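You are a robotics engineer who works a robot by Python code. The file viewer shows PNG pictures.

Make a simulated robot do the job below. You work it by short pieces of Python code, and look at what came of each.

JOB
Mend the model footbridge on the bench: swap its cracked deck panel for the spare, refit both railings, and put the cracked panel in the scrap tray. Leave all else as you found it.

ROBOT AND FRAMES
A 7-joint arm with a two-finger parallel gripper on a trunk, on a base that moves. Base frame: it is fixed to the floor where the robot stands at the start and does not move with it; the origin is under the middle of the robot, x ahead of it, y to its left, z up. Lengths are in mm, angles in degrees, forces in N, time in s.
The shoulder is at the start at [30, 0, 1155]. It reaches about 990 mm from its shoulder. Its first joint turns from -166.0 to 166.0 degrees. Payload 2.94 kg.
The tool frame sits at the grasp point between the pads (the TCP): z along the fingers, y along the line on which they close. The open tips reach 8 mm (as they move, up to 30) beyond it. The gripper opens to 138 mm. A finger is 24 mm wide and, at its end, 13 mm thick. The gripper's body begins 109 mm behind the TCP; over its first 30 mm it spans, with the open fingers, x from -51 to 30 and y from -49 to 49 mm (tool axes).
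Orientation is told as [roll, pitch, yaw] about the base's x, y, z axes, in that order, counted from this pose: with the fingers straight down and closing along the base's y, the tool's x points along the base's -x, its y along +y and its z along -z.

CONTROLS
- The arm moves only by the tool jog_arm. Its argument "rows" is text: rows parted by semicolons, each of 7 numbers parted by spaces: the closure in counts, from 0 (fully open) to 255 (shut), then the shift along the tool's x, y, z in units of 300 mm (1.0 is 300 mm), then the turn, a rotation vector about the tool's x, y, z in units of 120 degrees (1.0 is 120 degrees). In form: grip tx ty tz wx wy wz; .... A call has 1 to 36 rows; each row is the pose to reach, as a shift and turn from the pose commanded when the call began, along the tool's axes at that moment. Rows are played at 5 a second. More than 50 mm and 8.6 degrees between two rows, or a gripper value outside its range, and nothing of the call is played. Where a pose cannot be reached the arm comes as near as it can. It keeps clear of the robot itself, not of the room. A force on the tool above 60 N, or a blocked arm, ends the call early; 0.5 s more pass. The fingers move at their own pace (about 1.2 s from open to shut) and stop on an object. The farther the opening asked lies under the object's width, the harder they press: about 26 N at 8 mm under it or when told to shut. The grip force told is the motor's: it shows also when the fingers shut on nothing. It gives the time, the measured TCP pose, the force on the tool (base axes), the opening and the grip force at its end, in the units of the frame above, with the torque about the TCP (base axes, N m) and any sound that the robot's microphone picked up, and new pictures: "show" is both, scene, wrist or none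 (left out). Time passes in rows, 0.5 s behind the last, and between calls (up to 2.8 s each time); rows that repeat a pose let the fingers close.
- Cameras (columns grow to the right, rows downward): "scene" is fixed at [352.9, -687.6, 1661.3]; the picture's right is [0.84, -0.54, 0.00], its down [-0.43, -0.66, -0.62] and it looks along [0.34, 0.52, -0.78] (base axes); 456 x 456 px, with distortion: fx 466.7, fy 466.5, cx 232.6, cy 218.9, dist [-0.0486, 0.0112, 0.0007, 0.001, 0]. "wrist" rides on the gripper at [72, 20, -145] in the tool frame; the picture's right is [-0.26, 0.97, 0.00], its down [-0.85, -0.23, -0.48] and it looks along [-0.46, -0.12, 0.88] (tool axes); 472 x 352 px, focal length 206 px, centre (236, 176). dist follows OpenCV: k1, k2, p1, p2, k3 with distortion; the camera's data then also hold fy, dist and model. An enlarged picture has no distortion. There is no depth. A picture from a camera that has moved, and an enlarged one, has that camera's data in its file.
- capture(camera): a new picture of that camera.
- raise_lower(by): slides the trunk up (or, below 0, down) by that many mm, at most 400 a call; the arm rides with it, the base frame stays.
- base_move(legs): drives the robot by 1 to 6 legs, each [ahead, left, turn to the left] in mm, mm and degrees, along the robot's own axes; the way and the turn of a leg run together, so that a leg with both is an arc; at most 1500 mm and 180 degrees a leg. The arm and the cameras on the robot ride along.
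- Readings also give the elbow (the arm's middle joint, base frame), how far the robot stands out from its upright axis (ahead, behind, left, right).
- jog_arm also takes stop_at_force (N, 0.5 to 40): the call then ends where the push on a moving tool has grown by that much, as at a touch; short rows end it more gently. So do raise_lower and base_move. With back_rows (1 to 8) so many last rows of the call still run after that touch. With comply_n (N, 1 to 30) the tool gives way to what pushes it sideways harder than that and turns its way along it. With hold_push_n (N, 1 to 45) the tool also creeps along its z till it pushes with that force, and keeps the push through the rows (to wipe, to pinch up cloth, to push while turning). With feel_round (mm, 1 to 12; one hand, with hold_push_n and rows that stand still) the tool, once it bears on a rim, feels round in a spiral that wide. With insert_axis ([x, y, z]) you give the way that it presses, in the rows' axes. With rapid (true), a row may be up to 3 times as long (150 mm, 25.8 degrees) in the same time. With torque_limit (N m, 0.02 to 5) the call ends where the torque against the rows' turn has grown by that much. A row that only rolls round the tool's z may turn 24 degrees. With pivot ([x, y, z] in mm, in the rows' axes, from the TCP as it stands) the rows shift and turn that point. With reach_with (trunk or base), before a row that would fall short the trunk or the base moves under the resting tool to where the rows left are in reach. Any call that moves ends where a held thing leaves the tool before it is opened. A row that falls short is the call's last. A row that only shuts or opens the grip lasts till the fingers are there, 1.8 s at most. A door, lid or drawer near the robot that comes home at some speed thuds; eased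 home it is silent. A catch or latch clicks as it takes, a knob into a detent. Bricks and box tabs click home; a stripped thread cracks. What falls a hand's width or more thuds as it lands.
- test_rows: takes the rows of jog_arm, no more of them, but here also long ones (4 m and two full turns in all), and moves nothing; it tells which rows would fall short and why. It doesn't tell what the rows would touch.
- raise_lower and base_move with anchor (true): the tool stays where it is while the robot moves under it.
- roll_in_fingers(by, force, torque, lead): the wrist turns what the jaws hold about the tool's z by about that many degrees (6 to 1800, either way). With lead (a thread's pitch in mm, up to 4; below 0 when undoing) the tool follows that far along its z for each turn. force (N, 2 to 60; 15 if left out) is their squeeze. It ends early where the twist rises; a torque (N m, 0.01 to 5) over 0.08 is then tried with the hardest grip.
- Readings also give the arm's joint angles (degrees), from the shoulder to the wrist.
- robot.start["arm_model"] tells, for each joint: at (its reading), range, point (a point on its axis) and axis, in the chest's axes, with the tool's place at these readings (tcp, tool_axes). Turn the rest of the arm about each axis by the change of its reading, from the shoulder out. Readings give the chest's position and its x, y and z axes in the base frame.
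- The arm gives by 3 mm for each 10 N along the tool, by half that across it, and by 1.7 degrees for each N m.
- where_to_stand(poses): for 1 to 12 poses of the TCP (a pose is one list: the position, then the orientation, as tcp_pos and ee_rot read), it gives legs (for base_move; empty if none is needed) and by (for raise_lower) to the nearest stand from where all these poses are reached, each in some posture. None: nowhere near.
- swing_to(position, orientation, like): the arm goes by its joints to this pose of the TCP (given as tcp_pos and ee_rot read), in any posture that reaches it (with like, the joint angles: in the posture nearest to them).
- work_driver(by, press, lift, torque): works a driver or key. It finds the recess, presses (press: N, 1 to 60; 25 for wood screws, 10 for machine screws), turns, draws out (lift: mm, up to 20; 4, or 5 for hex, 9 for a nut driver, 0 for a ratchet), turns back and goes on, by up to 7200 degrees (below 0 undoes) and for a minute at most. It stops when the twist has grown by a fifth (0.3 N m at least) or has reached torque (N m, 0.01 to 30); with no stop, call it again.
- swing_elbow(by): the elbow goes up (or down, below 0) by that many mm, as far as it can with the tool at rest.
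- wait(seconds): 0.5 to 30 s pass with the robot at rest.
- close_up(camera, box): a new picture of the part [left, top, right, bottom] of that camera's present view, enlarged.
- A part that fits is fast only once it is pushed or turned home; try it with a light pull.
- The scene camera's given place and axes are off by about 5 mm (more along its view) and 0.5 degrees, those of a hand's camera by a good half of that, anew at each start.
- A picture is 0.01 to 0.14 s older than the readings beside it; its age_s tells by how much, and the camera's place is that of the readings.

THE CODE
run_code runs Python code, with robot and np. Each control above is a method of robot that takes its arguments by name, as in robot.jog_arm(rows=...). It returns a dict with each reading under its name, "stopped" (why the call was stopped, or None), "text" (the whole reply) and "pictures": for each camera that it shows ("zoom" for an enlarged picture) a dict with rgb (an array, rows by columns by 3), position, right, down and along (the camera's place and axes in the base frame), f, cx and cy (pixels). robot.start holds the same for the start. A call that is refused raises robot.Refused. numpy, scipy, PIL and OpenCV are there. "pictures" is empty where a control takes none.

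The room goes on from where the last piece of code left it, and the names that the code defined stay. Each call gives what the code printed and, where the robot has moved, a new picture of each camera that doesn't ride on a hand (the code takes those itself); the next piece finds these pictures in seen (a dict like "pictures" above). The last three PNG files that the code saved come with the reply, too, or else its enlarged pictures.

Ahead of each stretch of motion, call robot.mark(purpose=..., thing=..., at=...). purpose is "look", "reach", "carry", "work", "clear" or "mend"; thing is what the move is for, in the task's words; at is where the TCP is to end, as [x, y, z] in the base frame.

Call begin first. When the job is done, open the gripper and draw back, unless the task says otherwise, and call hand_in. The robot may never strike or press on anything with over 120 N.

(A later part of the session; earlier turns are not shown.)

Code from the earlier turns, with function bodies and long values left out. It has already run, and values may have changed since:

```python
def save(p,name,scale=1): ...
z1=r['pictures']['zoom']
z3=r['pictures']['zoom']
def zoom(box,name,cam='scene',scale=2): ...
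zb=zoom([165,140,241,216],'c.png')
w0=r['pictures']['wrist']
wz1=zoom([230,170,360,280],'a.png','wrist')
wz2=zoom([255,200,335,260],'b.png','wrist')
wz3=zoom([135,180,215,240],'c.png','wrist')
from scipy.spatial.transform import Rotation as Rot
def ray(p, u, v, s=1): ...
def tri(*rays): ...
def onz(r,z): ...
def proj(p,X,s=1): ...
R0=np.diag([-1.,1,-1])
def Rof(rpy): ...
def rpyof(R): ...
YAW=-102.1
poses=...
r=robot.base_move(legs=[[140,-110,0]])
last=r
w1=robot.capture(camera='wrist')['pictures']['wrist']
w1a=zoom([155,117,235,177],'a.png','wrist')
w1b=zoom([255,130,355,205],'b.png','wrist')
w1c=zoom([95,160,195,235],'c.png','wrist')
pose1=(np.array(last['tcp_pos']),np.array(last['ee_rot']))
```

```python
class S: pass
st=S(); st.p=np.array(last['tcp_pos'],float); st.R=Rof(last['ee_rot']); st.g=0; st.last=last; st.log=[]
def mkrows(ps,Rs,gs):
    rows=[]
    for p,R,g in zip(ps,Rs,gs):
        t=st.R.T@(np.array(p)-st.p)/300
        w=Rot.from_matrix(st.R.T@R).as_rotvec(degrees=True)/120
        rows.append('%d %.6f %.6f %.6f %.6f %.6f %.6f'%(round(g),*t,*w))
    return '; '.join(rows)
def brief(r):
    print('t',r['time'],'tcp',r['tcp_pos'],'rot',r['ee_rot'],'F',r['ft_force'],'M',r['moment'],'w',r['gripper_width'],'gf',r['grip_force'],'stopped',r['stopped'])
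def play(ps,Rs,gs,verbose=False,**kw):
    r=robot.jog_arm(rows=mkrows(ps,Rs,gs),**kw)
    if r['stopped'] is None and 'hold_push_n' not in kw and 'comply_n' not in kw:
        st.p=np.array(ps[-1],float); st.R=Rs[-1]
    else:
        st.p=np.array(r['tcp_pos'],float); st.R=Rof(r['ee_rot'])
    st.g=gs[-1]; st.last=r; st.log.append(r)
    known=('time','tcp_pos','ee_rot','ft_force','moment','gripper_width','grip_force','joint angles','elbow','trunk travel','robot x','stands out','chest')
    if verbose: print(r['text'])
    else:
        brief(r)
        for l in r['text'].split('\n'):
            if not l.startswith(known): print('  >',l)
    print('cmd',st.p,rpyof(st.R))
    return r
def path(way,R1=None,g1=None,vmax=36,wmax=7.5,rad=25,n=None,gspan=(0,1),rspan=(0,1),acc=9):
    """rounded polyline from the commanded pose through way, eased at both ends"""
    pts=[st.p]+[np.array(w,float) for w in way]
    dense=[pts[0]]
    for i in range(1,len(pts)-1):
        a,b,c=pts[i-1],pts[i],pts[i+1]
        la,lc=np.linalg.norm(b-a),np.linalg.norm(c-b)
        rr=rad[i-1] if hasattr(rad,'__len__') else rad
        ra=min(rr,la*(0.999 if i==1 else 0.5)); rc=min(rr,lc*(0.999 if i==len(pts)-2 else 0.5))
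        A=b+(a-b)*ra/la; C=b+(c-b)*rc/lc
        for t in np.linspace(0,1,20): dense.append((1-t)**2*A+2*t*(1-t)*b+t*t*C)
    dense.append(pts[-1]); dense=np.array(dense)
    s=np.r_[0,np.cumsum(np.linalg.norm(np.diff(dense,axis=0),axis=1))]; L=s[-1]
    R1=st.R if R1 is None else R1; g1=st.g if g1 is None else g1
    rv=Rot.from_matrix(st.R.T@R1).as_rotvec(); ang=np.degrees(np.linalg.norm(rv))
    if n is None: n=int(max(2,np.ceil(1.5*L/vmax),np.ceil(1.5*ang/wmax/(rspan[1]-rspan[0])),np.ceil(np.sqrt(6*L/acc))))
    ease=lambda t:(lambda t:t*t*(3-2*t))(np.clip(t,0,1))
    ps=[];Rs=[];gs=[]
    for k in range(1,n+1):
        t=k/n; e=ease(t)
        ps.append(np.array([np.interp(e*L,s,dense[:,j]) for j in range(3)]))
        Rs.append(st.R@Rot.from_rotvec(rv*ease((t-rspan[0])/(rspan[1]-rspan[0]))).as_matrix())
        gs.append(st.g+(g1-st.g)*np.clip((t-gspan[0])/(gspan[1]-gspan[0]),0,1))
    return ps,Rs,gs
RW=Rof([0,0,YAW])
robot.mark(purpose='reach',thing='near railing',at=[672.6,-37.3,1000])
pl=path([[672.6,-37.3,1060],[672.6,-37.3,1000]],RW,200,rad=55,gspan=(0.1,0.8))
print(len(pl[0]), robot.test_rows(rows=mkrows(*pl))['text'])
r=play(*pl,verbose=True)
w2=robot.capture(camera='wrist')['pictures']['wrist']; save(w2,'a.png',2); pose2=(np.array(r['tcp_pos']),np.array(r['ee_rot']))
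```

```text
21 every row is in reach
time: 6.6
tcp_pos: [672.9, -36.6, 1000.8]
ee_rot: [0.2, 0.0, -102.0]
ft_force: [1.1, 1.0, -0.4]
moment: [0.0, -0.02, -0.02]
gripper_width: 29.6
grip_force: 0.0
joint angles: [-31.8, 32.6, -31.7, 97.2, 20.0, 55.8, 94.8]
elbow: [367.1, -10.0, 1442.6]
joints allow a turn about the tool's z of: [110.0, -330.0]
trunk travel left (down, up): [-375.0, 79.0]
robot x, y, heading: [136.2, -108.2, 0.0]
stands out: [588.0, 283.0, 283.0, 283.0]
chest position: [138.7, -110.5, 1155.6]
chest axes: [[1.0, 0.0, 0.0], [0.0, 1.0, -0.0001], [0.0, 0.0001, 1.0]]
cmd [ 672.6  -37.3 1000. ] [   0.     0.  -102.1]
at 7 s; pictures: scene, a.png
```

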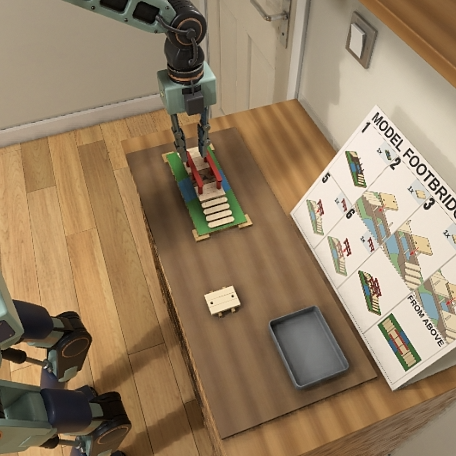

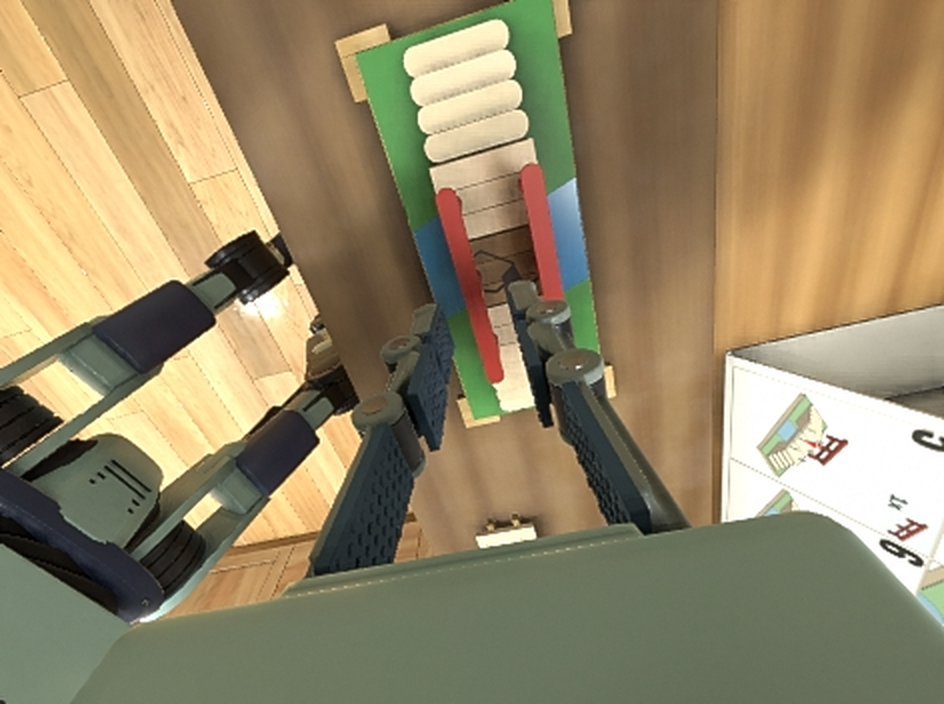

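```python
w2a=zoom([195,70,315,160],'a.png','wrist')
w2b=zoom([190,130,310,220],'b.png','wrist')
s2a=zoom([160,115,240,195],'c.png')
```

```text
at 7 s; pictures: a.png, b.png, c.png
```

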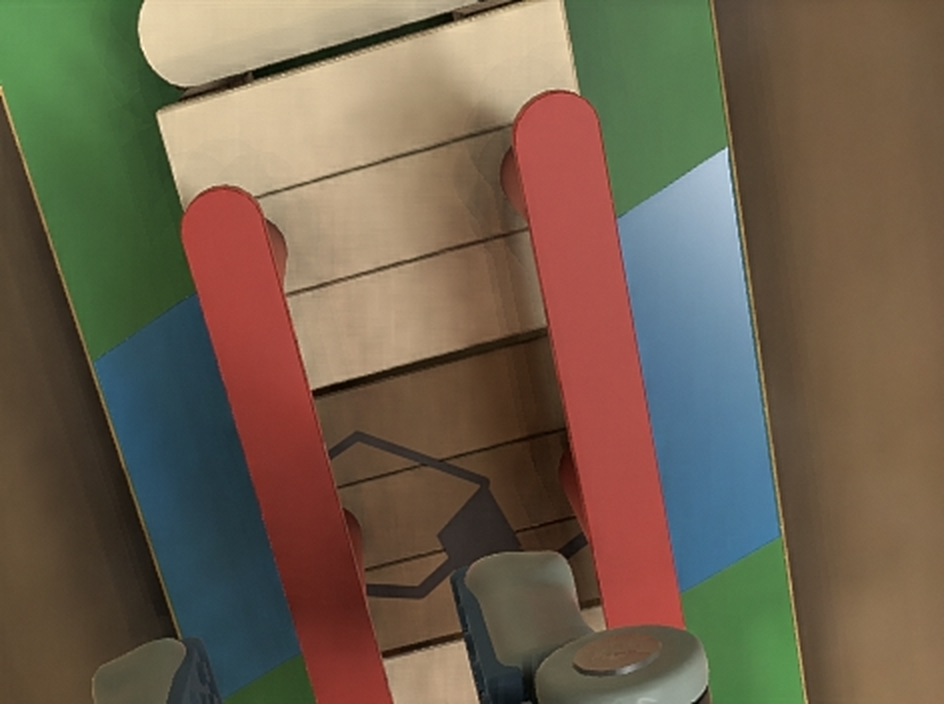

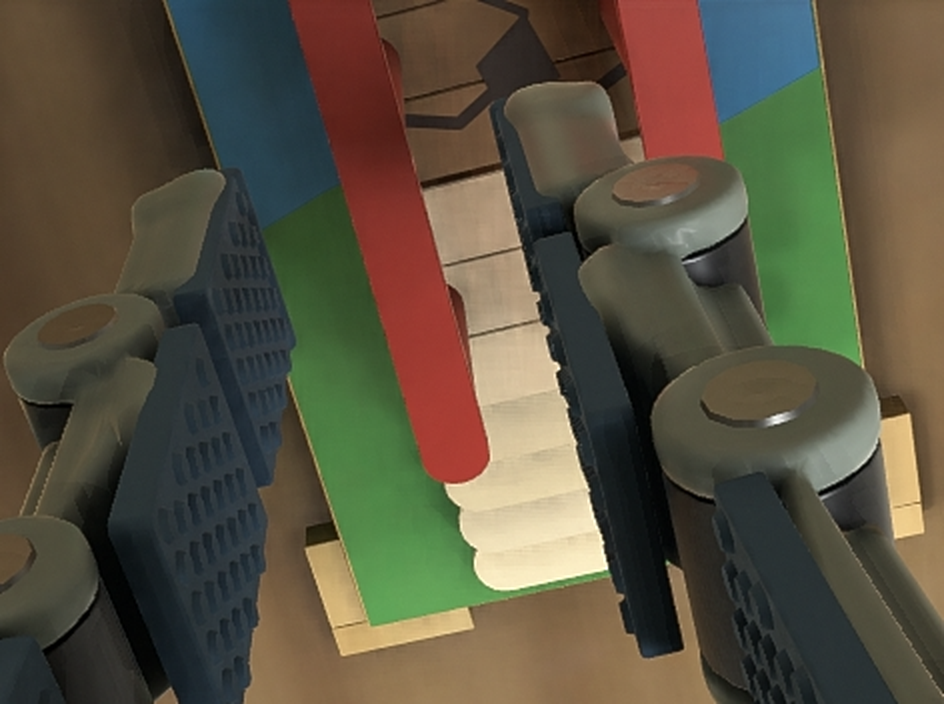

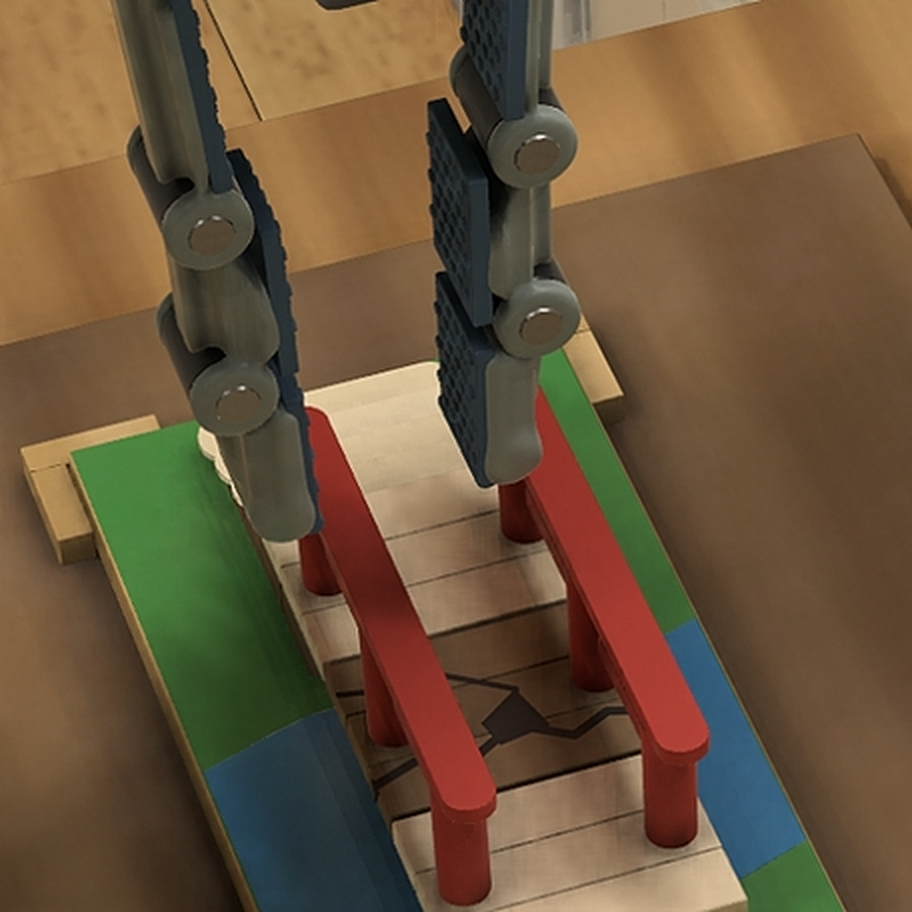

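```python
from scipy.optimize import least_squares
pose0=(np.array(robot.start['tcp_pos']),np.array(robot.start['ee_rot']))
for ps_,pics in [(pose0,[w0,wz1,wz2,wz3]),(pose1,[w1,w1a,w1b,w1c]),(pose2,[w2,w2a,w2b])]:
    for p in pics: p['pose']=ps_
    R=Rof(ps_[1]); p=pics[0]
    print(R.T@(p['position']-ps_[0]), np.round(R.T@p['right'],4).tolist(),np.round(R.T@p['along'],4).tolist())
OBS=[ # name, picture, u, v, scale
('h1',z3,162,227,1),('h1',wz3,429,283,2),('h1',w1a,460.5,244.5,2),
('h2',z3,286,185.5,1),('h2',wz3,468,445,2),('h2',w1a,495,470.5,2),
('s-+',z3,117,179,1),('s-+',wz3,532,246,2),('s-+',w1a,582,194,2),
('s++',z3,287,124,1),('s++',wz3,576,470,2),('s++',w1a,619,506,2),
('s+-',z3,333,234,1),('s+-',wz3,377,477,2),('s+-',w1a,384,516,2),
('s--',z3,161,294,1),('s--',w1a,331,206,2),
('b-+',z1,61,94,1),('b-+',zb,13,177,2),('b-+',wz1,800,228,2),('b-+',w2,356.5,54,2),
('b++',z1,222,53,1),('b++',zb,522,47,2),('b++',wz1,748,441,2),
('b+-',z1,369,347,1),('b+-',wz1,124,462,2),('b+-',w1b,162,571,2),
('b--',z1,186,401,1),('b--',wz1,115,255,2),('b--',w1b,177,153,2),('b--',w2b,371,625,2),
('A-',zb,433,533,2),('A-',wz2,236,456,2),('A-',w1b,619,411,2),('A-',w2b,456,456,2),
('A+',zb,257,147,2),('A+',wz2,792,437,2),('A+',w2a,223,228,2),
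('B-',zb,658,472,2),('B-',wz2,226,613,2),('B-',w1b,588,592,2),
('B+',zb,472,93,2),('B+',wz2,760,595,2),('B+',w2a,557,133,2),
('d--',zb,425,735,2),('d--',wz2,138,297,2),('d--',w1b,490,303,2),
('d+-',zb,726,651,2),('d+-',wz2,135,506,2),('d+-',w1b,468,535,2),
('d-+',wz2,793,272,2),('d-+',w2a,157,112,2),
('riv-+',zb,156,513,2),('riv-+',wz2,589,89,2),('riv-+',w2a,96,360,2),
('riv++',zb,672,351,2),('riv++',w2a,727,148,2),
('riv+-',zb,787,585,2),('riv+-',w2a,779,537,2),('riv+-',w1b,568,556,2),
('riv--',zb,257,758,2),('riv--',wz2,270,102,2),('riv--',w1b,606,136,2),
]
FING=[ # tool-frame corner (sx,sy), opening, picture,u,v,scale
((1,-1),29.6,w2b,240,170,2,pose2),((-1,-1),29.6,w2b,296,345,2,pose2),((1,1),29.6,w2b,491,103,2,pose2),
((-1,1),29.6,s2a,478,486,2,pose2),((1,1),29.6,s2a,440,418,2,pose2),((-1,-1),29.6,s2a,323,528,2,pose2),
((1,1),137.9,w1b,638,52,2,pose1),((-1,1),137.9,w1b,655,305,2,pose1),((1,-1),137.9,w1c,594,151,2,pose1),((-1,-1),137.9,w1c,697,365,2,pose1)]
GROUPS=[['h1','h2','s-+','s++','s+-','s--'],['b-+','b++','b+-','b--','riv-+','riv++','riv+-','riv--'],['A-','A+','B-','B+'],['d--','d+-','d-+']]
def corr(p,cal,dp=None):
    q=dict(p)
    if 'pose' in p:
        R=Rof(p['pose'][1]); dt=R@cal[6:9]; dR=Rot.from_rotvec(R@cal[9:12],degrees=True).as_matrix()
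        if dp is not None:
            dt=dt+dp[:3]; dR=Rot.from_rotvec(dp[3:],degrees=True).as_matrix()@dR
    else: dt=cal[:3]; dR=Rot.from_rotvec(cal[3:6],degrees=True).as_matrix()
    q['position']=p['position']+dt
    for k in('right','down','along'): q[k]=dR@p[k]
    return q
def rres(p,u,v,s,X):
    o,d=ray(p,u,v,s); e=(X-o); e=e-d*(e@d); return e
def BA():
    names=sorted({o[0] for o in OBS}); 
    poses=[]; 
    for o in OBS:
        if 'pose' in o[1] and not any(o[1]['pose'] is q for q in poses): poses.append(o[1]['pose'])
    X0=[tri(*[ray(*o[1:]) for o in OBS if o[0]==n])[0] for n in names]
    ws=sorted({f[1] for f in FING})
    x0=np.r_[np.zeros(12),np.zeros(6*len(poses)),12,0,[20]*len(ws),np.ravel(X0)]
    n1=12+6*len(poses); n2=n1+2+len(ws)
    def f(x,show=False):
        cal=x[:12]; dps=x[12:n1].reshape(-1,6); a,dw=x[n1:n1+2]; zt=dict(zip(ws,x[n1+2:n2])); X=dict(zip(names,x[n2:].reshape(-1,3)))
        res=[cal/np.array([5,5,5,.5,.5,.5,3,3,3,.3,.3,.3]),(dps/np.array([.3,.3,.3,.06,.06,.06])).ravel(),[(a-11.5)/1,dw/1.0]]
        cache={}
        for n,p,u,v,s in OBS:
            if id(p) not in cache:
                dp=None
                if 'pose' in p: dp=dps[[p['pose'] is q for q in poses].index(True)]
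                cache[id(p)]=corr(p,cal,dp)
            e=rres(cache[id(p)],u,v,s,X[n]); D=np.linalg.norm(X[n]-p['position'])
            res.append(e/(0.15+1.0*D/p['f']/s))
            if show and np.linalg.norm(e)>0.6: print('  res',n,u,v,e)
        for (sx,sy),w,p,u,v,s,po in FING:
            Xf=po[0]+Rof(po[1])@np.array([sx*a,sy*(w+dw)/2,zt[w]])
            e=rres(corr(p,cal),u,v,s,Xf); res.append(e/0.6)
            if show: print('  fing',sx,sy,w,e)
        for g in GROUPS:
            z=np.array([X[n][2] for n in g]); res.append((z-z.mean())/0.2)
        return np.concatenate(res)
    sol=least_squares(f,x0,loss='soft_l1'); x=sol.x; f(x,True)
    cov=np.linalg.inv(sol.jac.T@sol.jac); sd=np.sqrt(np.diag(cov))
    print('cal',x[:12],'\nsd',sd[:12]); print('dp',x[12:n1].reshape(-1,6)); print('finger',x[n1:n2],sd[n1:n2],ws)
    X=dict(zip(names,x[n2:].reshape(-1,3)))
    for n,s_ in zip(names,sd[n2:].reshape(-1,3)): print(n,X[n],s_)
    return x[:12],X
CAL,X=BA()
```

```text
[  73.25   19.4  -145.47] [-0.2625, 0.965, 0.0001] [-0.4588, -0.125, 0.8797]
[  72.75   19.9  -145.47] [-0.2631, 0.9648, -0.0009] [-0.4599, -0.1247, 0.8791]
[  71.29   19.4  -144.73] [-0.264, 0.9645, 0.0016] [-0.4582, -0.1268, 0.8798]
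  res b-+ 356.5 54 [-1.08  0.08  0.17]
  res b+- 369 347 [-0.17  0.85  0.46]
  res b-- 186 401 [0.43 0.56 0.51]
  res d-- 490 303 [-0.03  0.85  0.19]
  res riv+- 568 556 [-0.55 -0.   -0.39]
  fing 1 -1 29.6 [ 0.12  0.33 -0.13]
  fing -1 -1 29.6 [ 0.31  0.68 -0.39]
  fing 1 1 29.6 [ 0.27 -0.   -0.02]
  fing -1 1 29.6 [ 0.1  -0.21 -0.14]
  fing 1 1 29.6 [0.86 1.42 1.74]
  fing -1 -1 29.6 [-0.09 -0.05 -0.09]
  fing 1 1 137.9 [ 0.42 -0.86 -0.12]
  fing -1 1 137.9 [ 0.12 -0.74 -0.18]
  fing 1 -1 137.9 [ 0.7  -0.14  0.36]
  fing -1 -1 137.9 [-0.02  0.19 -0.12]
cal [ 1.7   4.61  0.71 -0.22  0.11  0.1   3.55 -2.34  0.44 -0.04  0.13 -0.17] 
sd [2.77 2.39 3.39 0.15 0.16 0.15 0.64 0.52 2.73 0.11 0.15 0.12]
dp [[ 0.09  0.03  0.15  0.02 -0.13 -0.01]
 [-0.07 -0.01 -0.1  -0.01  0.07  0.  ]
 [ 0.09  0.02  0.07  0.   -0.01  0.02]]
finger [11.73  0.87 32.66 10.94] [0.31 0.54 2.91 2.89] [29.6, 137.9]
A+ [681.03  13.34 934.71] [0.44 0.5  2.95]
A- [658.87 -88.75 934.72] [0.39 0.4  2.94]
B+ [722.16   4.37 934.69] [0.49 0.52 2.96]
B- [700.1  -97.93 934.73] [0.49 0.46 2.96]
b++ [771.19  72.66 868.73] [0.8  0.83 3.06]
b+- [ 715.81 -180.64  868.7 ] [0.71 0.68 3.06]
b-+ [664.67  95.53 868.72] [0.69 0.8  3.06]
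b-- [ 609.69 -157.27  868.63] [0.48 0.48 3.05]
d+- [ 704.66 -112.66  898.46] [0.57 0.48 3.03]
d-+ [676.12  27.45 898.4 ] [0.51 0.6  3.03]
d-- [ 648.19 -100.95  898.47] [0.46 0.48 3.03]
h1 [ 549.63 -309.23  870.17] [0.7  0.69 3.12]
h2 [ 590.74 -318.11  870.18] [0.74 0.7  3.13]
riv++ [750.79 -18.77 868.79] [0.6  0.59 3.06]
riv+- [736.67 -83.19 868.86] [0.55 0.53 3.06]
riv-+ [644.48  -1.47 868.75] [0.46 0.53 3.05]
riv-- [630.52 -65.74 868.72] [0.46 0.49 3.05]
s++ [ 603.22 -298.85  870.11] [0.72 0.65 3.13]
s+- [ 593.9  -340.6   870.16] [0.78 0.75 3.13]
s-+ [ 546.65 -286.05  870.08] [0.66 0.65 3.12]
s-- [ 537.45 -328.35  870.1 ] [0.75 0.77 3.13]
at 7 s; pictures: none, as the robot has not moved
```

```python
YAW=-102.2; RW=Rof([0,0,YAW])
U=np.array([np.cos(np.radians(12.2)),-np.sin(np.radians(12.2)),0]); V=np.array([-U[1],U[0],0]); Z=np.array([0,0,1.])
def uv(p): p=np.array(p); return np.stack([p@U,p@V,p@Z],-1)
def xy(u,v,z): return u*U+v*V+z*Z
for n in X: print(n,uv(X[n]))
cA=(X['A+']+X['A-'])/2; cB=(X['B+']+X['B-'])/2
gA=np.r_[cA[:2],951.0]
robot.mark(purpose='reach',thing='near railing',at=gA.tolist())
ps,Rs,gs=path([np.r_[cA[:2],980],gA],RW,212,rad=10,gspan=(0,0.6))
r=play(ps,Rs,gs)
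def shot(box,name,scale=2):
    p=zoom(box,name,'wrist',scale); p['pose']=(np.array(st.last['tcp_pos']),np.array(st.last['ee_rot'])); return p
w3a=shot([185,70,315,220],'a.png'); s3a=zoom([160,130,240,210],'b.png')
def camrel(p):
    R=Rof(p['pose'][1]); print(R.T@(p['position']-p['pose'][0]), np.round(R.T@p['right'],4).tolist(),np.round(R.T@p['along'],4).tolist(),' vs cmd',st.R.T@(p['position']-st.p),np.round(st.R.T@p['right'],4).tolist(),np.round(st.R.T@p['along'],4).tolist())
camrel(w3a)
```

```text
A+ [662.83 156.96 934.71]
A- [662.75  52.49 934.72]
B+ [704.93 156.88 934.69]
B- [704.98  52.23 934.73]
b++ [738.42 233.99 868.73]
b+- [737.81 -25.29 868.7 ]
b-+ [629.48 233.84 868.72]
b-- [629.16 -24.87 868.63]
d+- [712.55  38.8  898.46]
d-+ [655.05 169.71 898.4 ]
d-- [654.88  38.31 898.47]
h1 [ 602.56 -186.09  870.17]
h2 [ 644.63 -186.09  870.18]
riv++ [737.8  140.32 868.79]
riv+- [737.61  74.36 868.86]
riv-+ [630.24 134.76 868.75]
riv-- [630.17  68.99 868.72]
s++ [ 652.75 -164.63  870.11]
s+- [ 652.46 -207.4   870.16]
s-+ [ 594.75 -164.07  870.08]
s-- [ 594.7  -207.36  870.1 ]
t 8.4 tcp [670.9, -37.7, 951.3] rot [0.1, 0.0, -102.0] F [0.7, 0.4, 0.2] M [0.04, 0.03, 0.03] w 23.3 gf 0.1 stopped None
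  > joints allow a turn about the tool's z of: [110.0, -330.0]
cmd [669.95 -37.71 951.  ] [   0.     0.  -102.2]
[  73.67   18.33 -145.17] [-0.261, 0.9654, 0.0005] [-0.4599, -0.1248, 0.8792]  vs cmd [  73.94   18.75 -145.5 ] [-0.2576, 0.9663, -0.0012] [-0.4603, -0.1217, 0.8794]
at 8 s; pictures: scene, a.png, b.png
```

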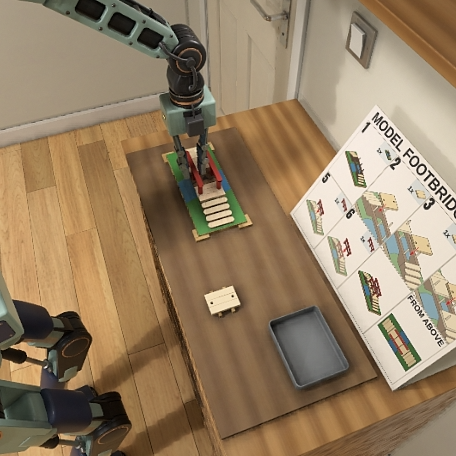

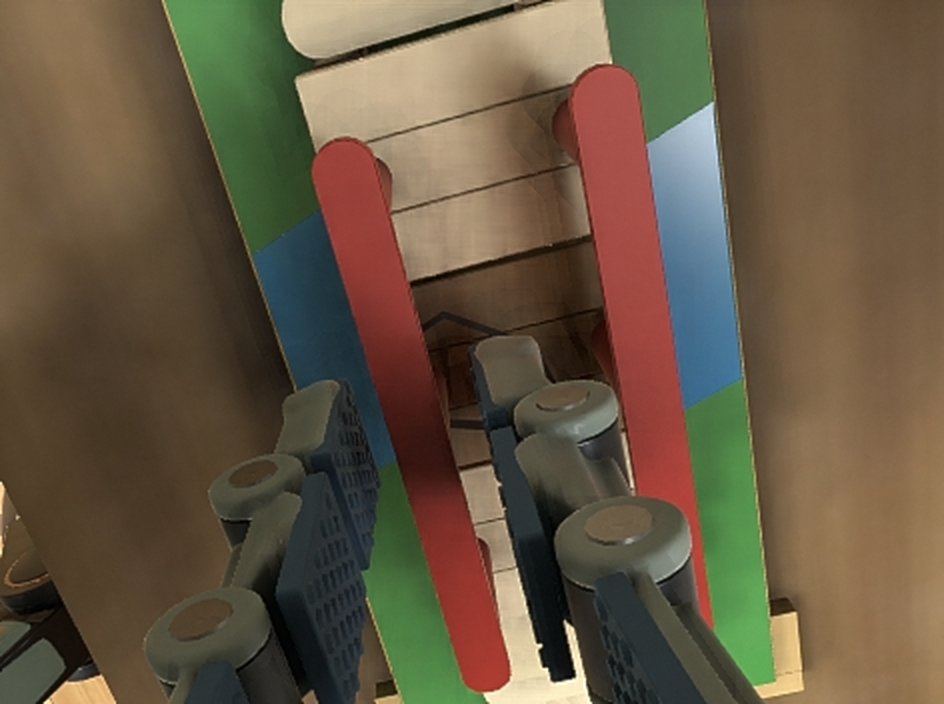

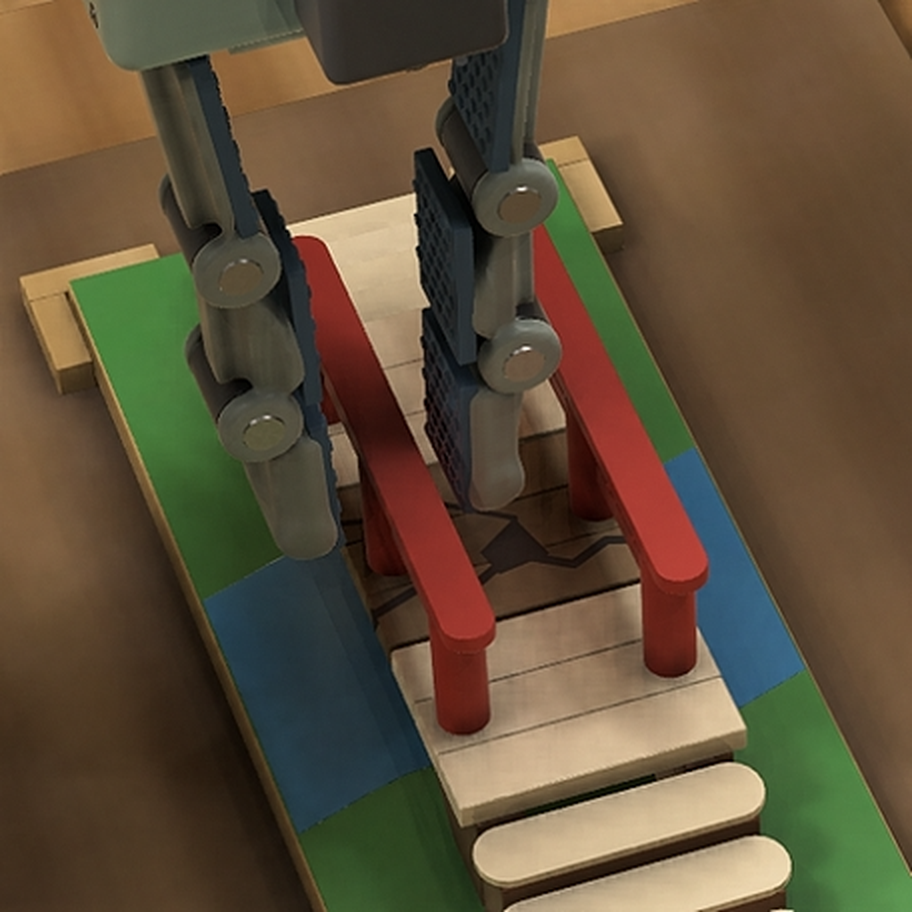

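```python
pose3=w3a['pose']
OBS+=[('A+',w3a,345.5,171,2),('A-',w3a,487,673,2),('B+',w3a,605,97,2),('d-+',w3a,296,77,2),('riv-+',w3a,254,253,2),('riv++',w3a,714,101,2),('riv+-',w3a,742,376,2)]
FING+=[((1,-1),23.3,w3a,349,380,2,pose3),((1,1),23.3,w3a,470,348,2,pose3),((-1,1),23.3,s3a,468,510,2,pose3),((-1,-1),23.3,s3a,343,544,2,pose3)]
FING=[f for f in FING if not (f[2] is s2a and f[3]==440)]
CT0=np.array([72.,19.6,-145]); _r=np.array([-0.2627,0.9649,0]); _a=np.array([-0.459,-0.125,0.8796]); _r/=np.linalg.norm(_r); _a-=_r*(_a@_r); _a/=np.linalg.norm(_a)
CR0=np.c_[_r,np.cross(_a,_r),_a]
def camtool(p):
    Rc=np.c_[p['right'],p['down'],p['along']]; R=Rot.from_matrix(Rc@CR0.T).as_matrix(); return p['position']-R@CT0,R
def wcam(p,pt,Rt,cal):
    q=dict(p); q['position']=pt+Rt@(CT0+cal[6:9]); Rc=Rt@Rot.from_rotvec(cal[9:12],degrees=True).as_matrix()@CR0
    q['right'],q['down'],q['along']=Rc.T; return q
def BA2(sr=(0.5,0.12),sc=(0.7,0.1)):
    names=sorted({o[0] for o in OBS}); poses=[]; pp=[]
    for o in OBS:
        if 'pose' in o[1] and not any(o[1]['pose'] is q for q in poses): poses.append(o[1]['pose']); pp.append(camtool(o[1]))
    idx=lambda po:[po is q for q in poses].index(True)
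    X0=[tri(*[ray(*o[1:]) for o in OBS if o[0]==n])[0] for n in names]
    ws=sorted({f[1] for f in FING})
    x0=np.r_[np.zeros(12),np.zeros(6*len(poses)),12,0,[20]*len(ws),np.ravel(X0)]
    n1=12+6*len(poses); n2=n1+2+len(ws)
    def f(x,show=False):
        cal=x[:12]; dps=x[12:n1].reshape(-1,6); a,dw=x[n1:n1+2]; zt=dict(zip(ws,x[n1+2:n2])); X=dict(zip(names,x[n2:].reshape(-1,3)))
        res=[cal/np.array([5,5,5,.5,.5,.5,3,3,3,.3,.3,.3]),[(a-11.5)/1,dw/1.0,(zt[137.9]-8)/0.5]]
        T=[(po[0]+d[:3],Rot.from_rotvec(d[3:],degrees=True).as_matrix()@Rof(po[1])) for po,d in zip(poses,dps)]
        for (p_,R_),d,(pc,Rc) in zip(T,dps,pp):
            dc=np.r_[p_-pc,Rot.from_matrix(R_@Rc.T).as_rotvec(degrees=True)]
            res+=[d/np.repeat(sr,3),dc/np.repeat(sc,3)]
            if show: print(' pose: true-read',d,' true-cam',dc)
        cache={}
        def cam(p):
            if id(p) not in cache: cache[id(p)]=wcam(p,*T[idx(p['pose'])],cal) if 'pose' in p else corr(p,cal)
            return cache[id(p)]
        for n,p,u,v,s in OBS:
            e=rres(cam(p),u,v,s,X[n]); D=np.linalg.norm(X[n]-p['position'])
            res.append(e/(0.1+1.0*D/p['f']/s))
            if show and np.linalg.norm(e)>0.6: print('  res',n,u,v,e)
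        for (sx,sy),w,p,u,v,s,po in FING:
            p_,R_=T[idx(po)]
            e=rres(cam(p),u,v,s,p_+R_@np.array([sx*a,sy*(w+dw)/2,zt[w]])); res.append(e/0.4)
            if show and np.linalg.norm(e)>0.5: print('  fing',sx,sy,w,e)
        for g in GROUPS:
            z=np.array([X[n][2] for n in g]); res.append((z-z.mean())/0.2)
        if show: return T
        return np.concatenate(res)
    sol=least_squares(f,x0,loss='soft_l1'); x=sol.x; T=f(x,True)
    cov=np.linalg.inv(sol.jac.T@sol.jac); sd=np.sqrt(np.diag(cov))
    print('cost',sol.cost,'cal',x[:12],'\nsd',sd[:12]); print('finger',x[n1:n2],sd[n1:n2],ws)
    X=dict(zip(names,x[n2:].reshape(-1,3)))
    return x[:12],X,T
CAL,X,T=BA2()
for n in X: print(n,uv(X[n]))
for p_,R_ in T: print(uv(p_),rpyof(R_))
print(uv(st.p))
```

```text
pose: true-read [-0.26 -0.13  0.61  0.01 -0.06 -0.  ]  true-cam [ 1.03  0.07  0.15  0.01 -0.08 -0.01]
 pose: true-read [-0.32  0.31 -0.02  0.03  0.02 -0.  ]  true-cam [ 0.27 -0.03 -0.57 -0.    0.09  0.02]
 pose: true-read [ 0.14 -0.28 -0.03  0.05  0.02 -0.03]  true-cam [ 0.75  0.19  0.26 -0.01 -0.05  0.05]
 pose: true-read [-0.74  0.33 -0.16 -0.02  0.05  0.04]  true-cam [ 0.16 -1.42 -0.39  0.01  0.   -0.06]
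  res b-+ 356.5 54 [-1.01 -0.06  0.13]
  res b+- 369 347 [-0.25  0.89  0.45]
  res b-- 186 401 [0.42 0.58 0.52]
  res d-- 490 303 [-0.03  0.92  0.21]
  fing -1 1 23.3 [-0.73  0.22 -0.13]
cost 30.568051507797346 cal [ 1.85  4.38  1.67 -0.2   0.03  0.17  3.39 -2.84 -1.91 -0.07  0.12 -0.22] 
sd [2.4  2.15 2.72 0.13 0.14 0.13 0.42 0.37 0.76 0.1  0.12 0.1 ]
finger [11.97  0.78 29.25 29.7   8.07] [0.17 0.32 0.96 0.83 0.5 ] [23.3, 29.6, 137.9]
A+ [663.06 156.89 937.04]
A- [663.08  52.4  937.09]
B+ [705.14 156.98 936.99]
B- [705.29  52.24 937.07]
b++ [738.63 234.08 871.08]
b+- [738.19 -25.1  871.04]
b-+ [629.73 233.75 871.06]
b-- [629.67 -24.89 870.96]
d+- [712.91  38.87 900.75]
d-+ [655.28 169.86 900.7 ]
d-- [655.29  38.35 900.77]
h1 [ 603.3  -185.99  872.33]
h2 [ 645.33 -185.92  872.35]
riv++ [738.24 140.49 871.16]
riv+- [738.08  74.48 871.24]
riv-+ [630.55 134.71 871.1 ]
riv-- [630.59  68.96 871.05]
s++ [ 653.44 -164.46  872.26]
s+- [ 653.18 -207.22  872.32]
s-+ [ 595.49 -163.99  872.23]
s-- [ 595.48 -207.24  872.24]
[ 396.49  -17.94 1127.21] [ 0.01  0.04 -0.  ]
[ 556.6   -95.83 1127.58] [ 0.03  0.12 -0.  ]
[ 665.63  106.18 1000.77] [   0.17    0.04 -102.03]
[662.92 105.1  951.14] [   0.05   -0.03 -101.96]
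[662.79 104.72 951.  ]
at 8 s; pictures: none, as the robot has not moved
```

```python
robot.mark(purpose='reach',thing='near railing',at=st.p.tolist())
r=play([st.p]*2,[RW]*2,[255]*2)
w4a=shot([185,70,315,220],'a.png')
robot.mark(purpose='work',thing='near railing',at=(st.p+8*Z).tolist())
r=play([st.p+Z*d for d in (1.5,4,8)],[RW]*3,[255]*3,stop_at_force=12)
w5a=shot([185,70,315,220],'b.png'); s5a=zoom([160,130,240,210],'c.png')
```

```text
t 9.4 tcp [670.6, -38.6, 952.0] rot [0.1, 0.0, -102.0] F [-0.1, -0.8, 0.6] M [-0.02, -0.02, -0.04] w 10.0 gf 25.6 stopped None
  > mean force: [-0.04, -0.26, 0.24]
  > joints allow a turn about the tool's z of: [110.0, -330.0]
cmd [669.95 -37.71 951.  ] [   0.     0.  -102.2]
t 10.4 tcp [669.3, -37.5, 959.9] rot [0.1, 0.0, -102.0] F [-0.6, 0.5, 0.6] M [0.03, 0.01, 0.0] w 10.0 gf 25.8 stopped None
  > joints allow a turn about the tool's z of: [110.0, -330.0]
cmd [669.95 -37.71 959.  ] [   0.     0.  -102.2]
at 10 s; pictures: scene, a.png, b.png, c.png
```

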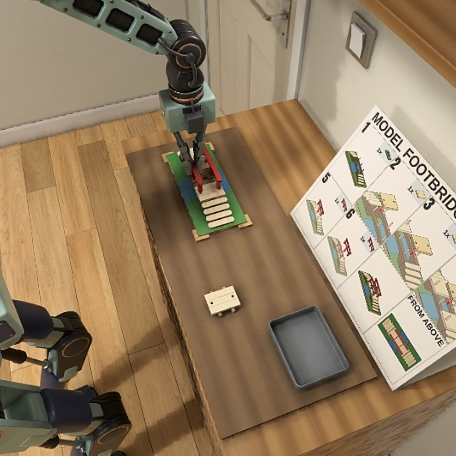

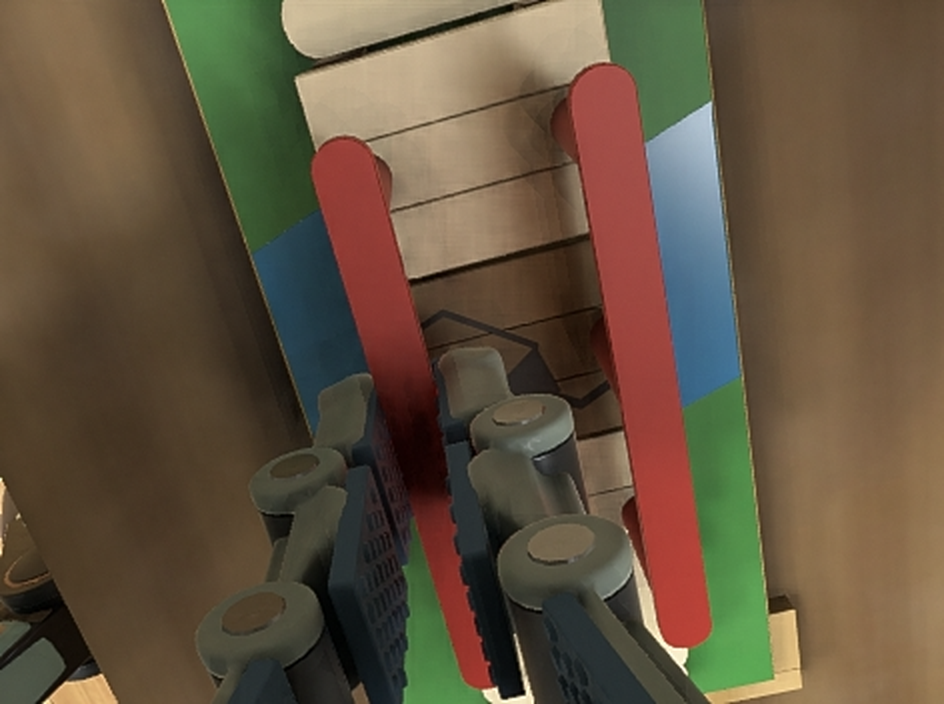

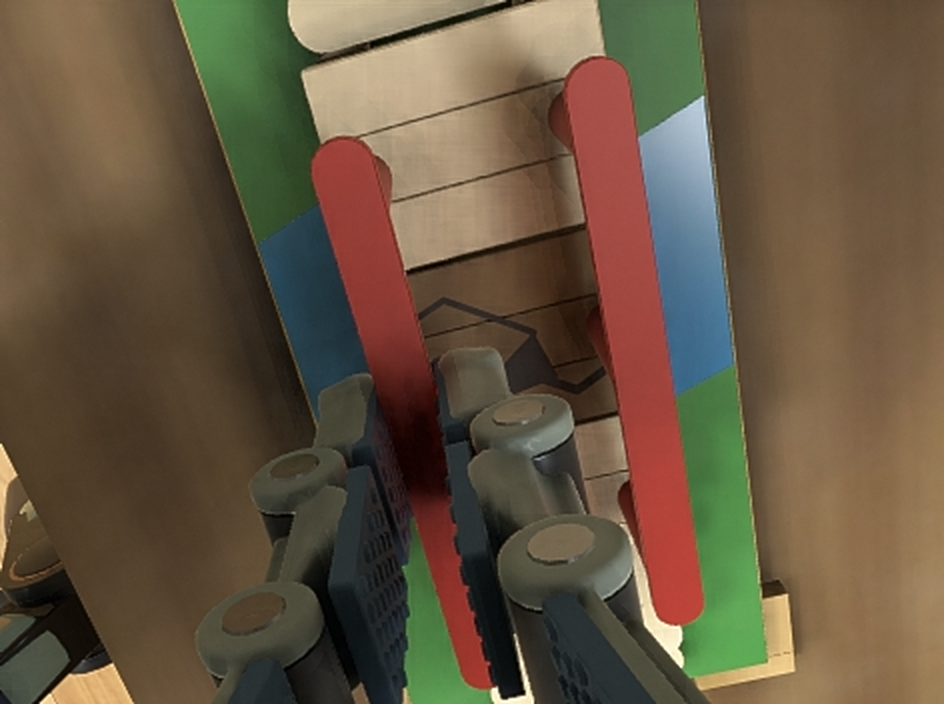

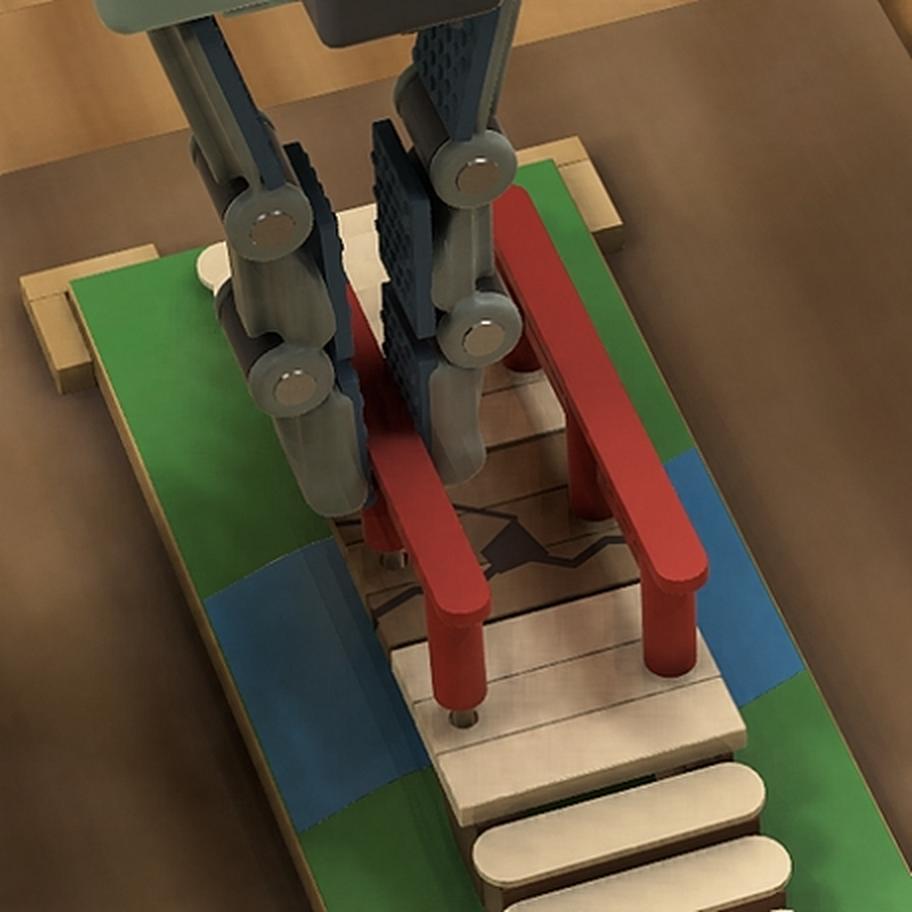

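```python
uvA=uv(gA)
parkA=xy(590,uvA[1],909)
robot.mark(purpose='carry',thing='near railing',at=parkA.tolist())
pl=path([np.r_[gA[:2],1005],np.r_[parkA[:2],1005],np.r_[parkA[:2],920]],rad=[18,36],vmax=30)
for p in pl[0]: print(uv(p),end=' ')
r=play(*pl)
w6a=shot([185,70,345,220],'a.png'); s6a=zoom([140,140,240,240],'b.png'); s6b=zoom([165,140,241,216],'c.png')
```

```text
[662.79 104.72 962.61] [662.79 104.72 972.59] [662.77 104.72 987.66] [ 654.22  104.72 1003.26] [ 633.    104.72 1005.  ] [ 610.51  104.72 1002.81] [593.76 104.72 988.47] [590.   104.72 967.55] [590.   104.72 948.66] [590.   104.72 933.59] [590.   104.72 923.61] [590.   104.72 920.  ] t 13.2 tcp [598.5, -22.7, 920.5] rot [0.1, 0.0, -102.0] F [0.4, -0.2, 0.5] M [0.01, -0.01, 0.02] w 10.0 gf 25.9 stopped None
  > joints allow a turn about the tool's z of: [110.0, -340.0]
cmd [598.81 -22.32 920.  ] [   0.     0.  -102.2]
at 13 s; pictures: scene, a.png, b.png, c.png
```

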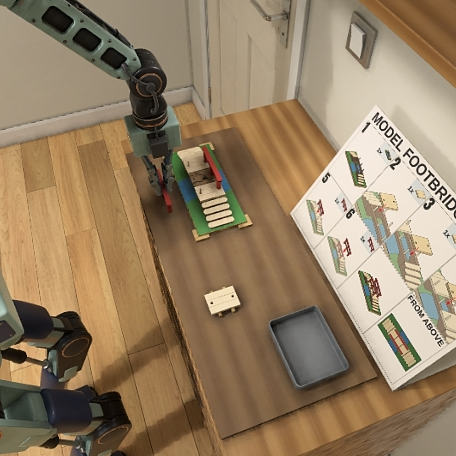

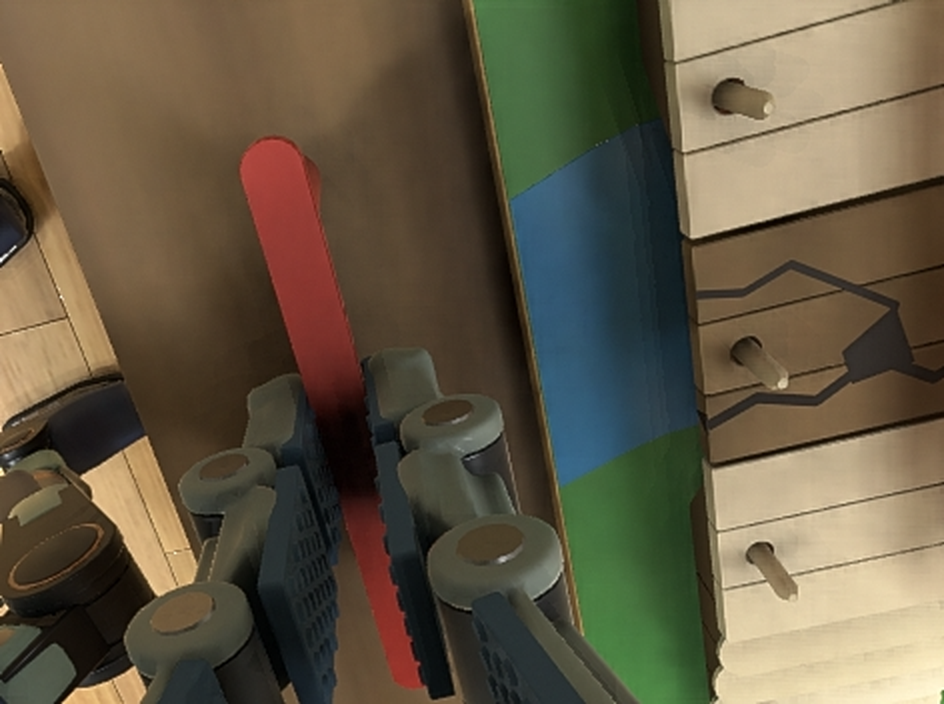

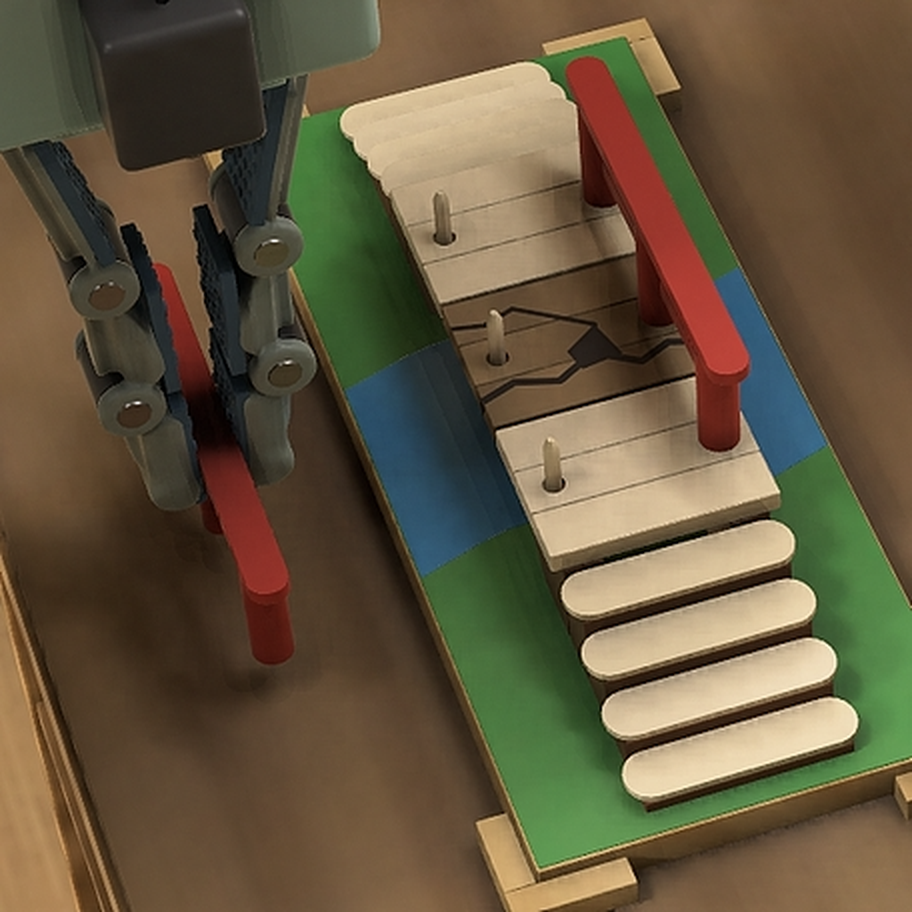

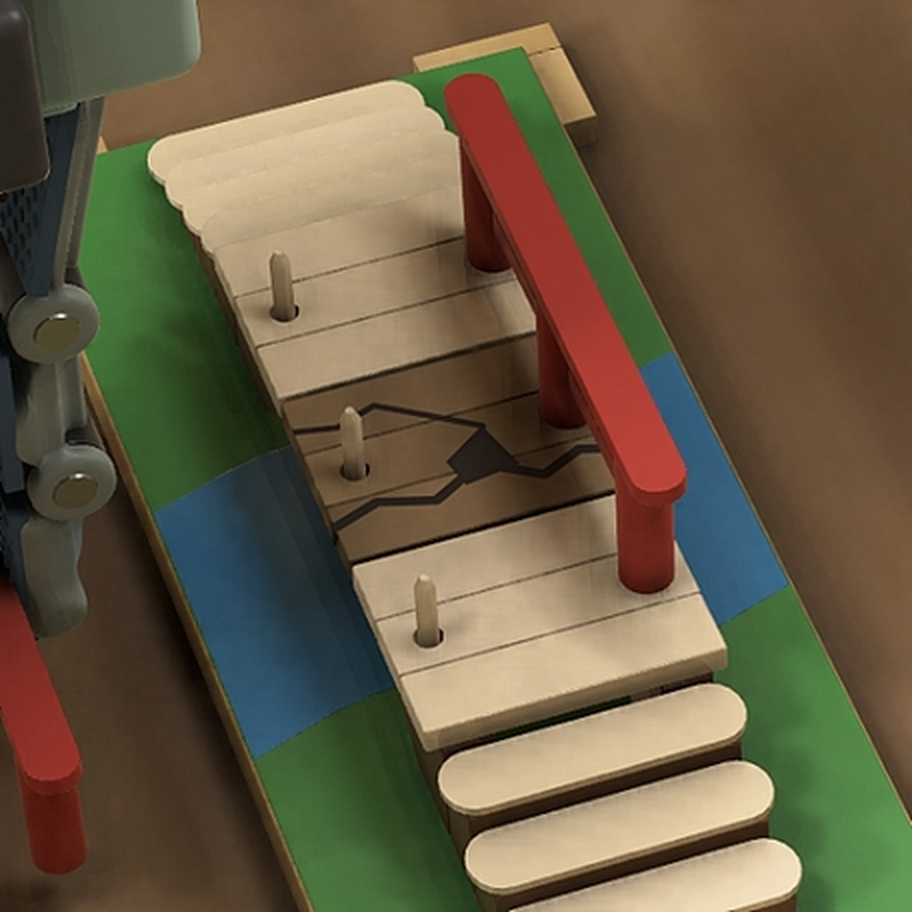

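```python
zs_=[917,914.5,912.5,911,909.5,908,906.5,905,903.5]
r=play([np.r_[parkA[:2],z] for z in zs_],[RW]*len(zs_),[255]*len(zs_),stop_at_force=2.5)
w7a=shot([185,70,345,220],'a.png'); s7a=zoom([130,160,206,236],'b.png')
```

```text
t 15.1 tcp [598.9, -22.8, 909.8] rot [0.1, 0.0, -102.0] F [-0.2, 0.2, 0.4] M [0.02, 0.01, -0.03] w 10.0 gf 25.5 stopped stopped in row 7: the force on the tool changed by as much as was asked; the commanded pose now lies on the row's line, as far along as the tool got
  > joints allow a turn about the tool's z of: [110.0, -340.0]
  > stopped in row 7: the force on the tool changed by as much as was asked; the commanded pose now lies on the row's line, as far along as the tool got
cmd [598.9 -22.8 909.8] [   0.1   -0.  -102. ]
at 15 s; pictures: scene, a.png, b.png
```

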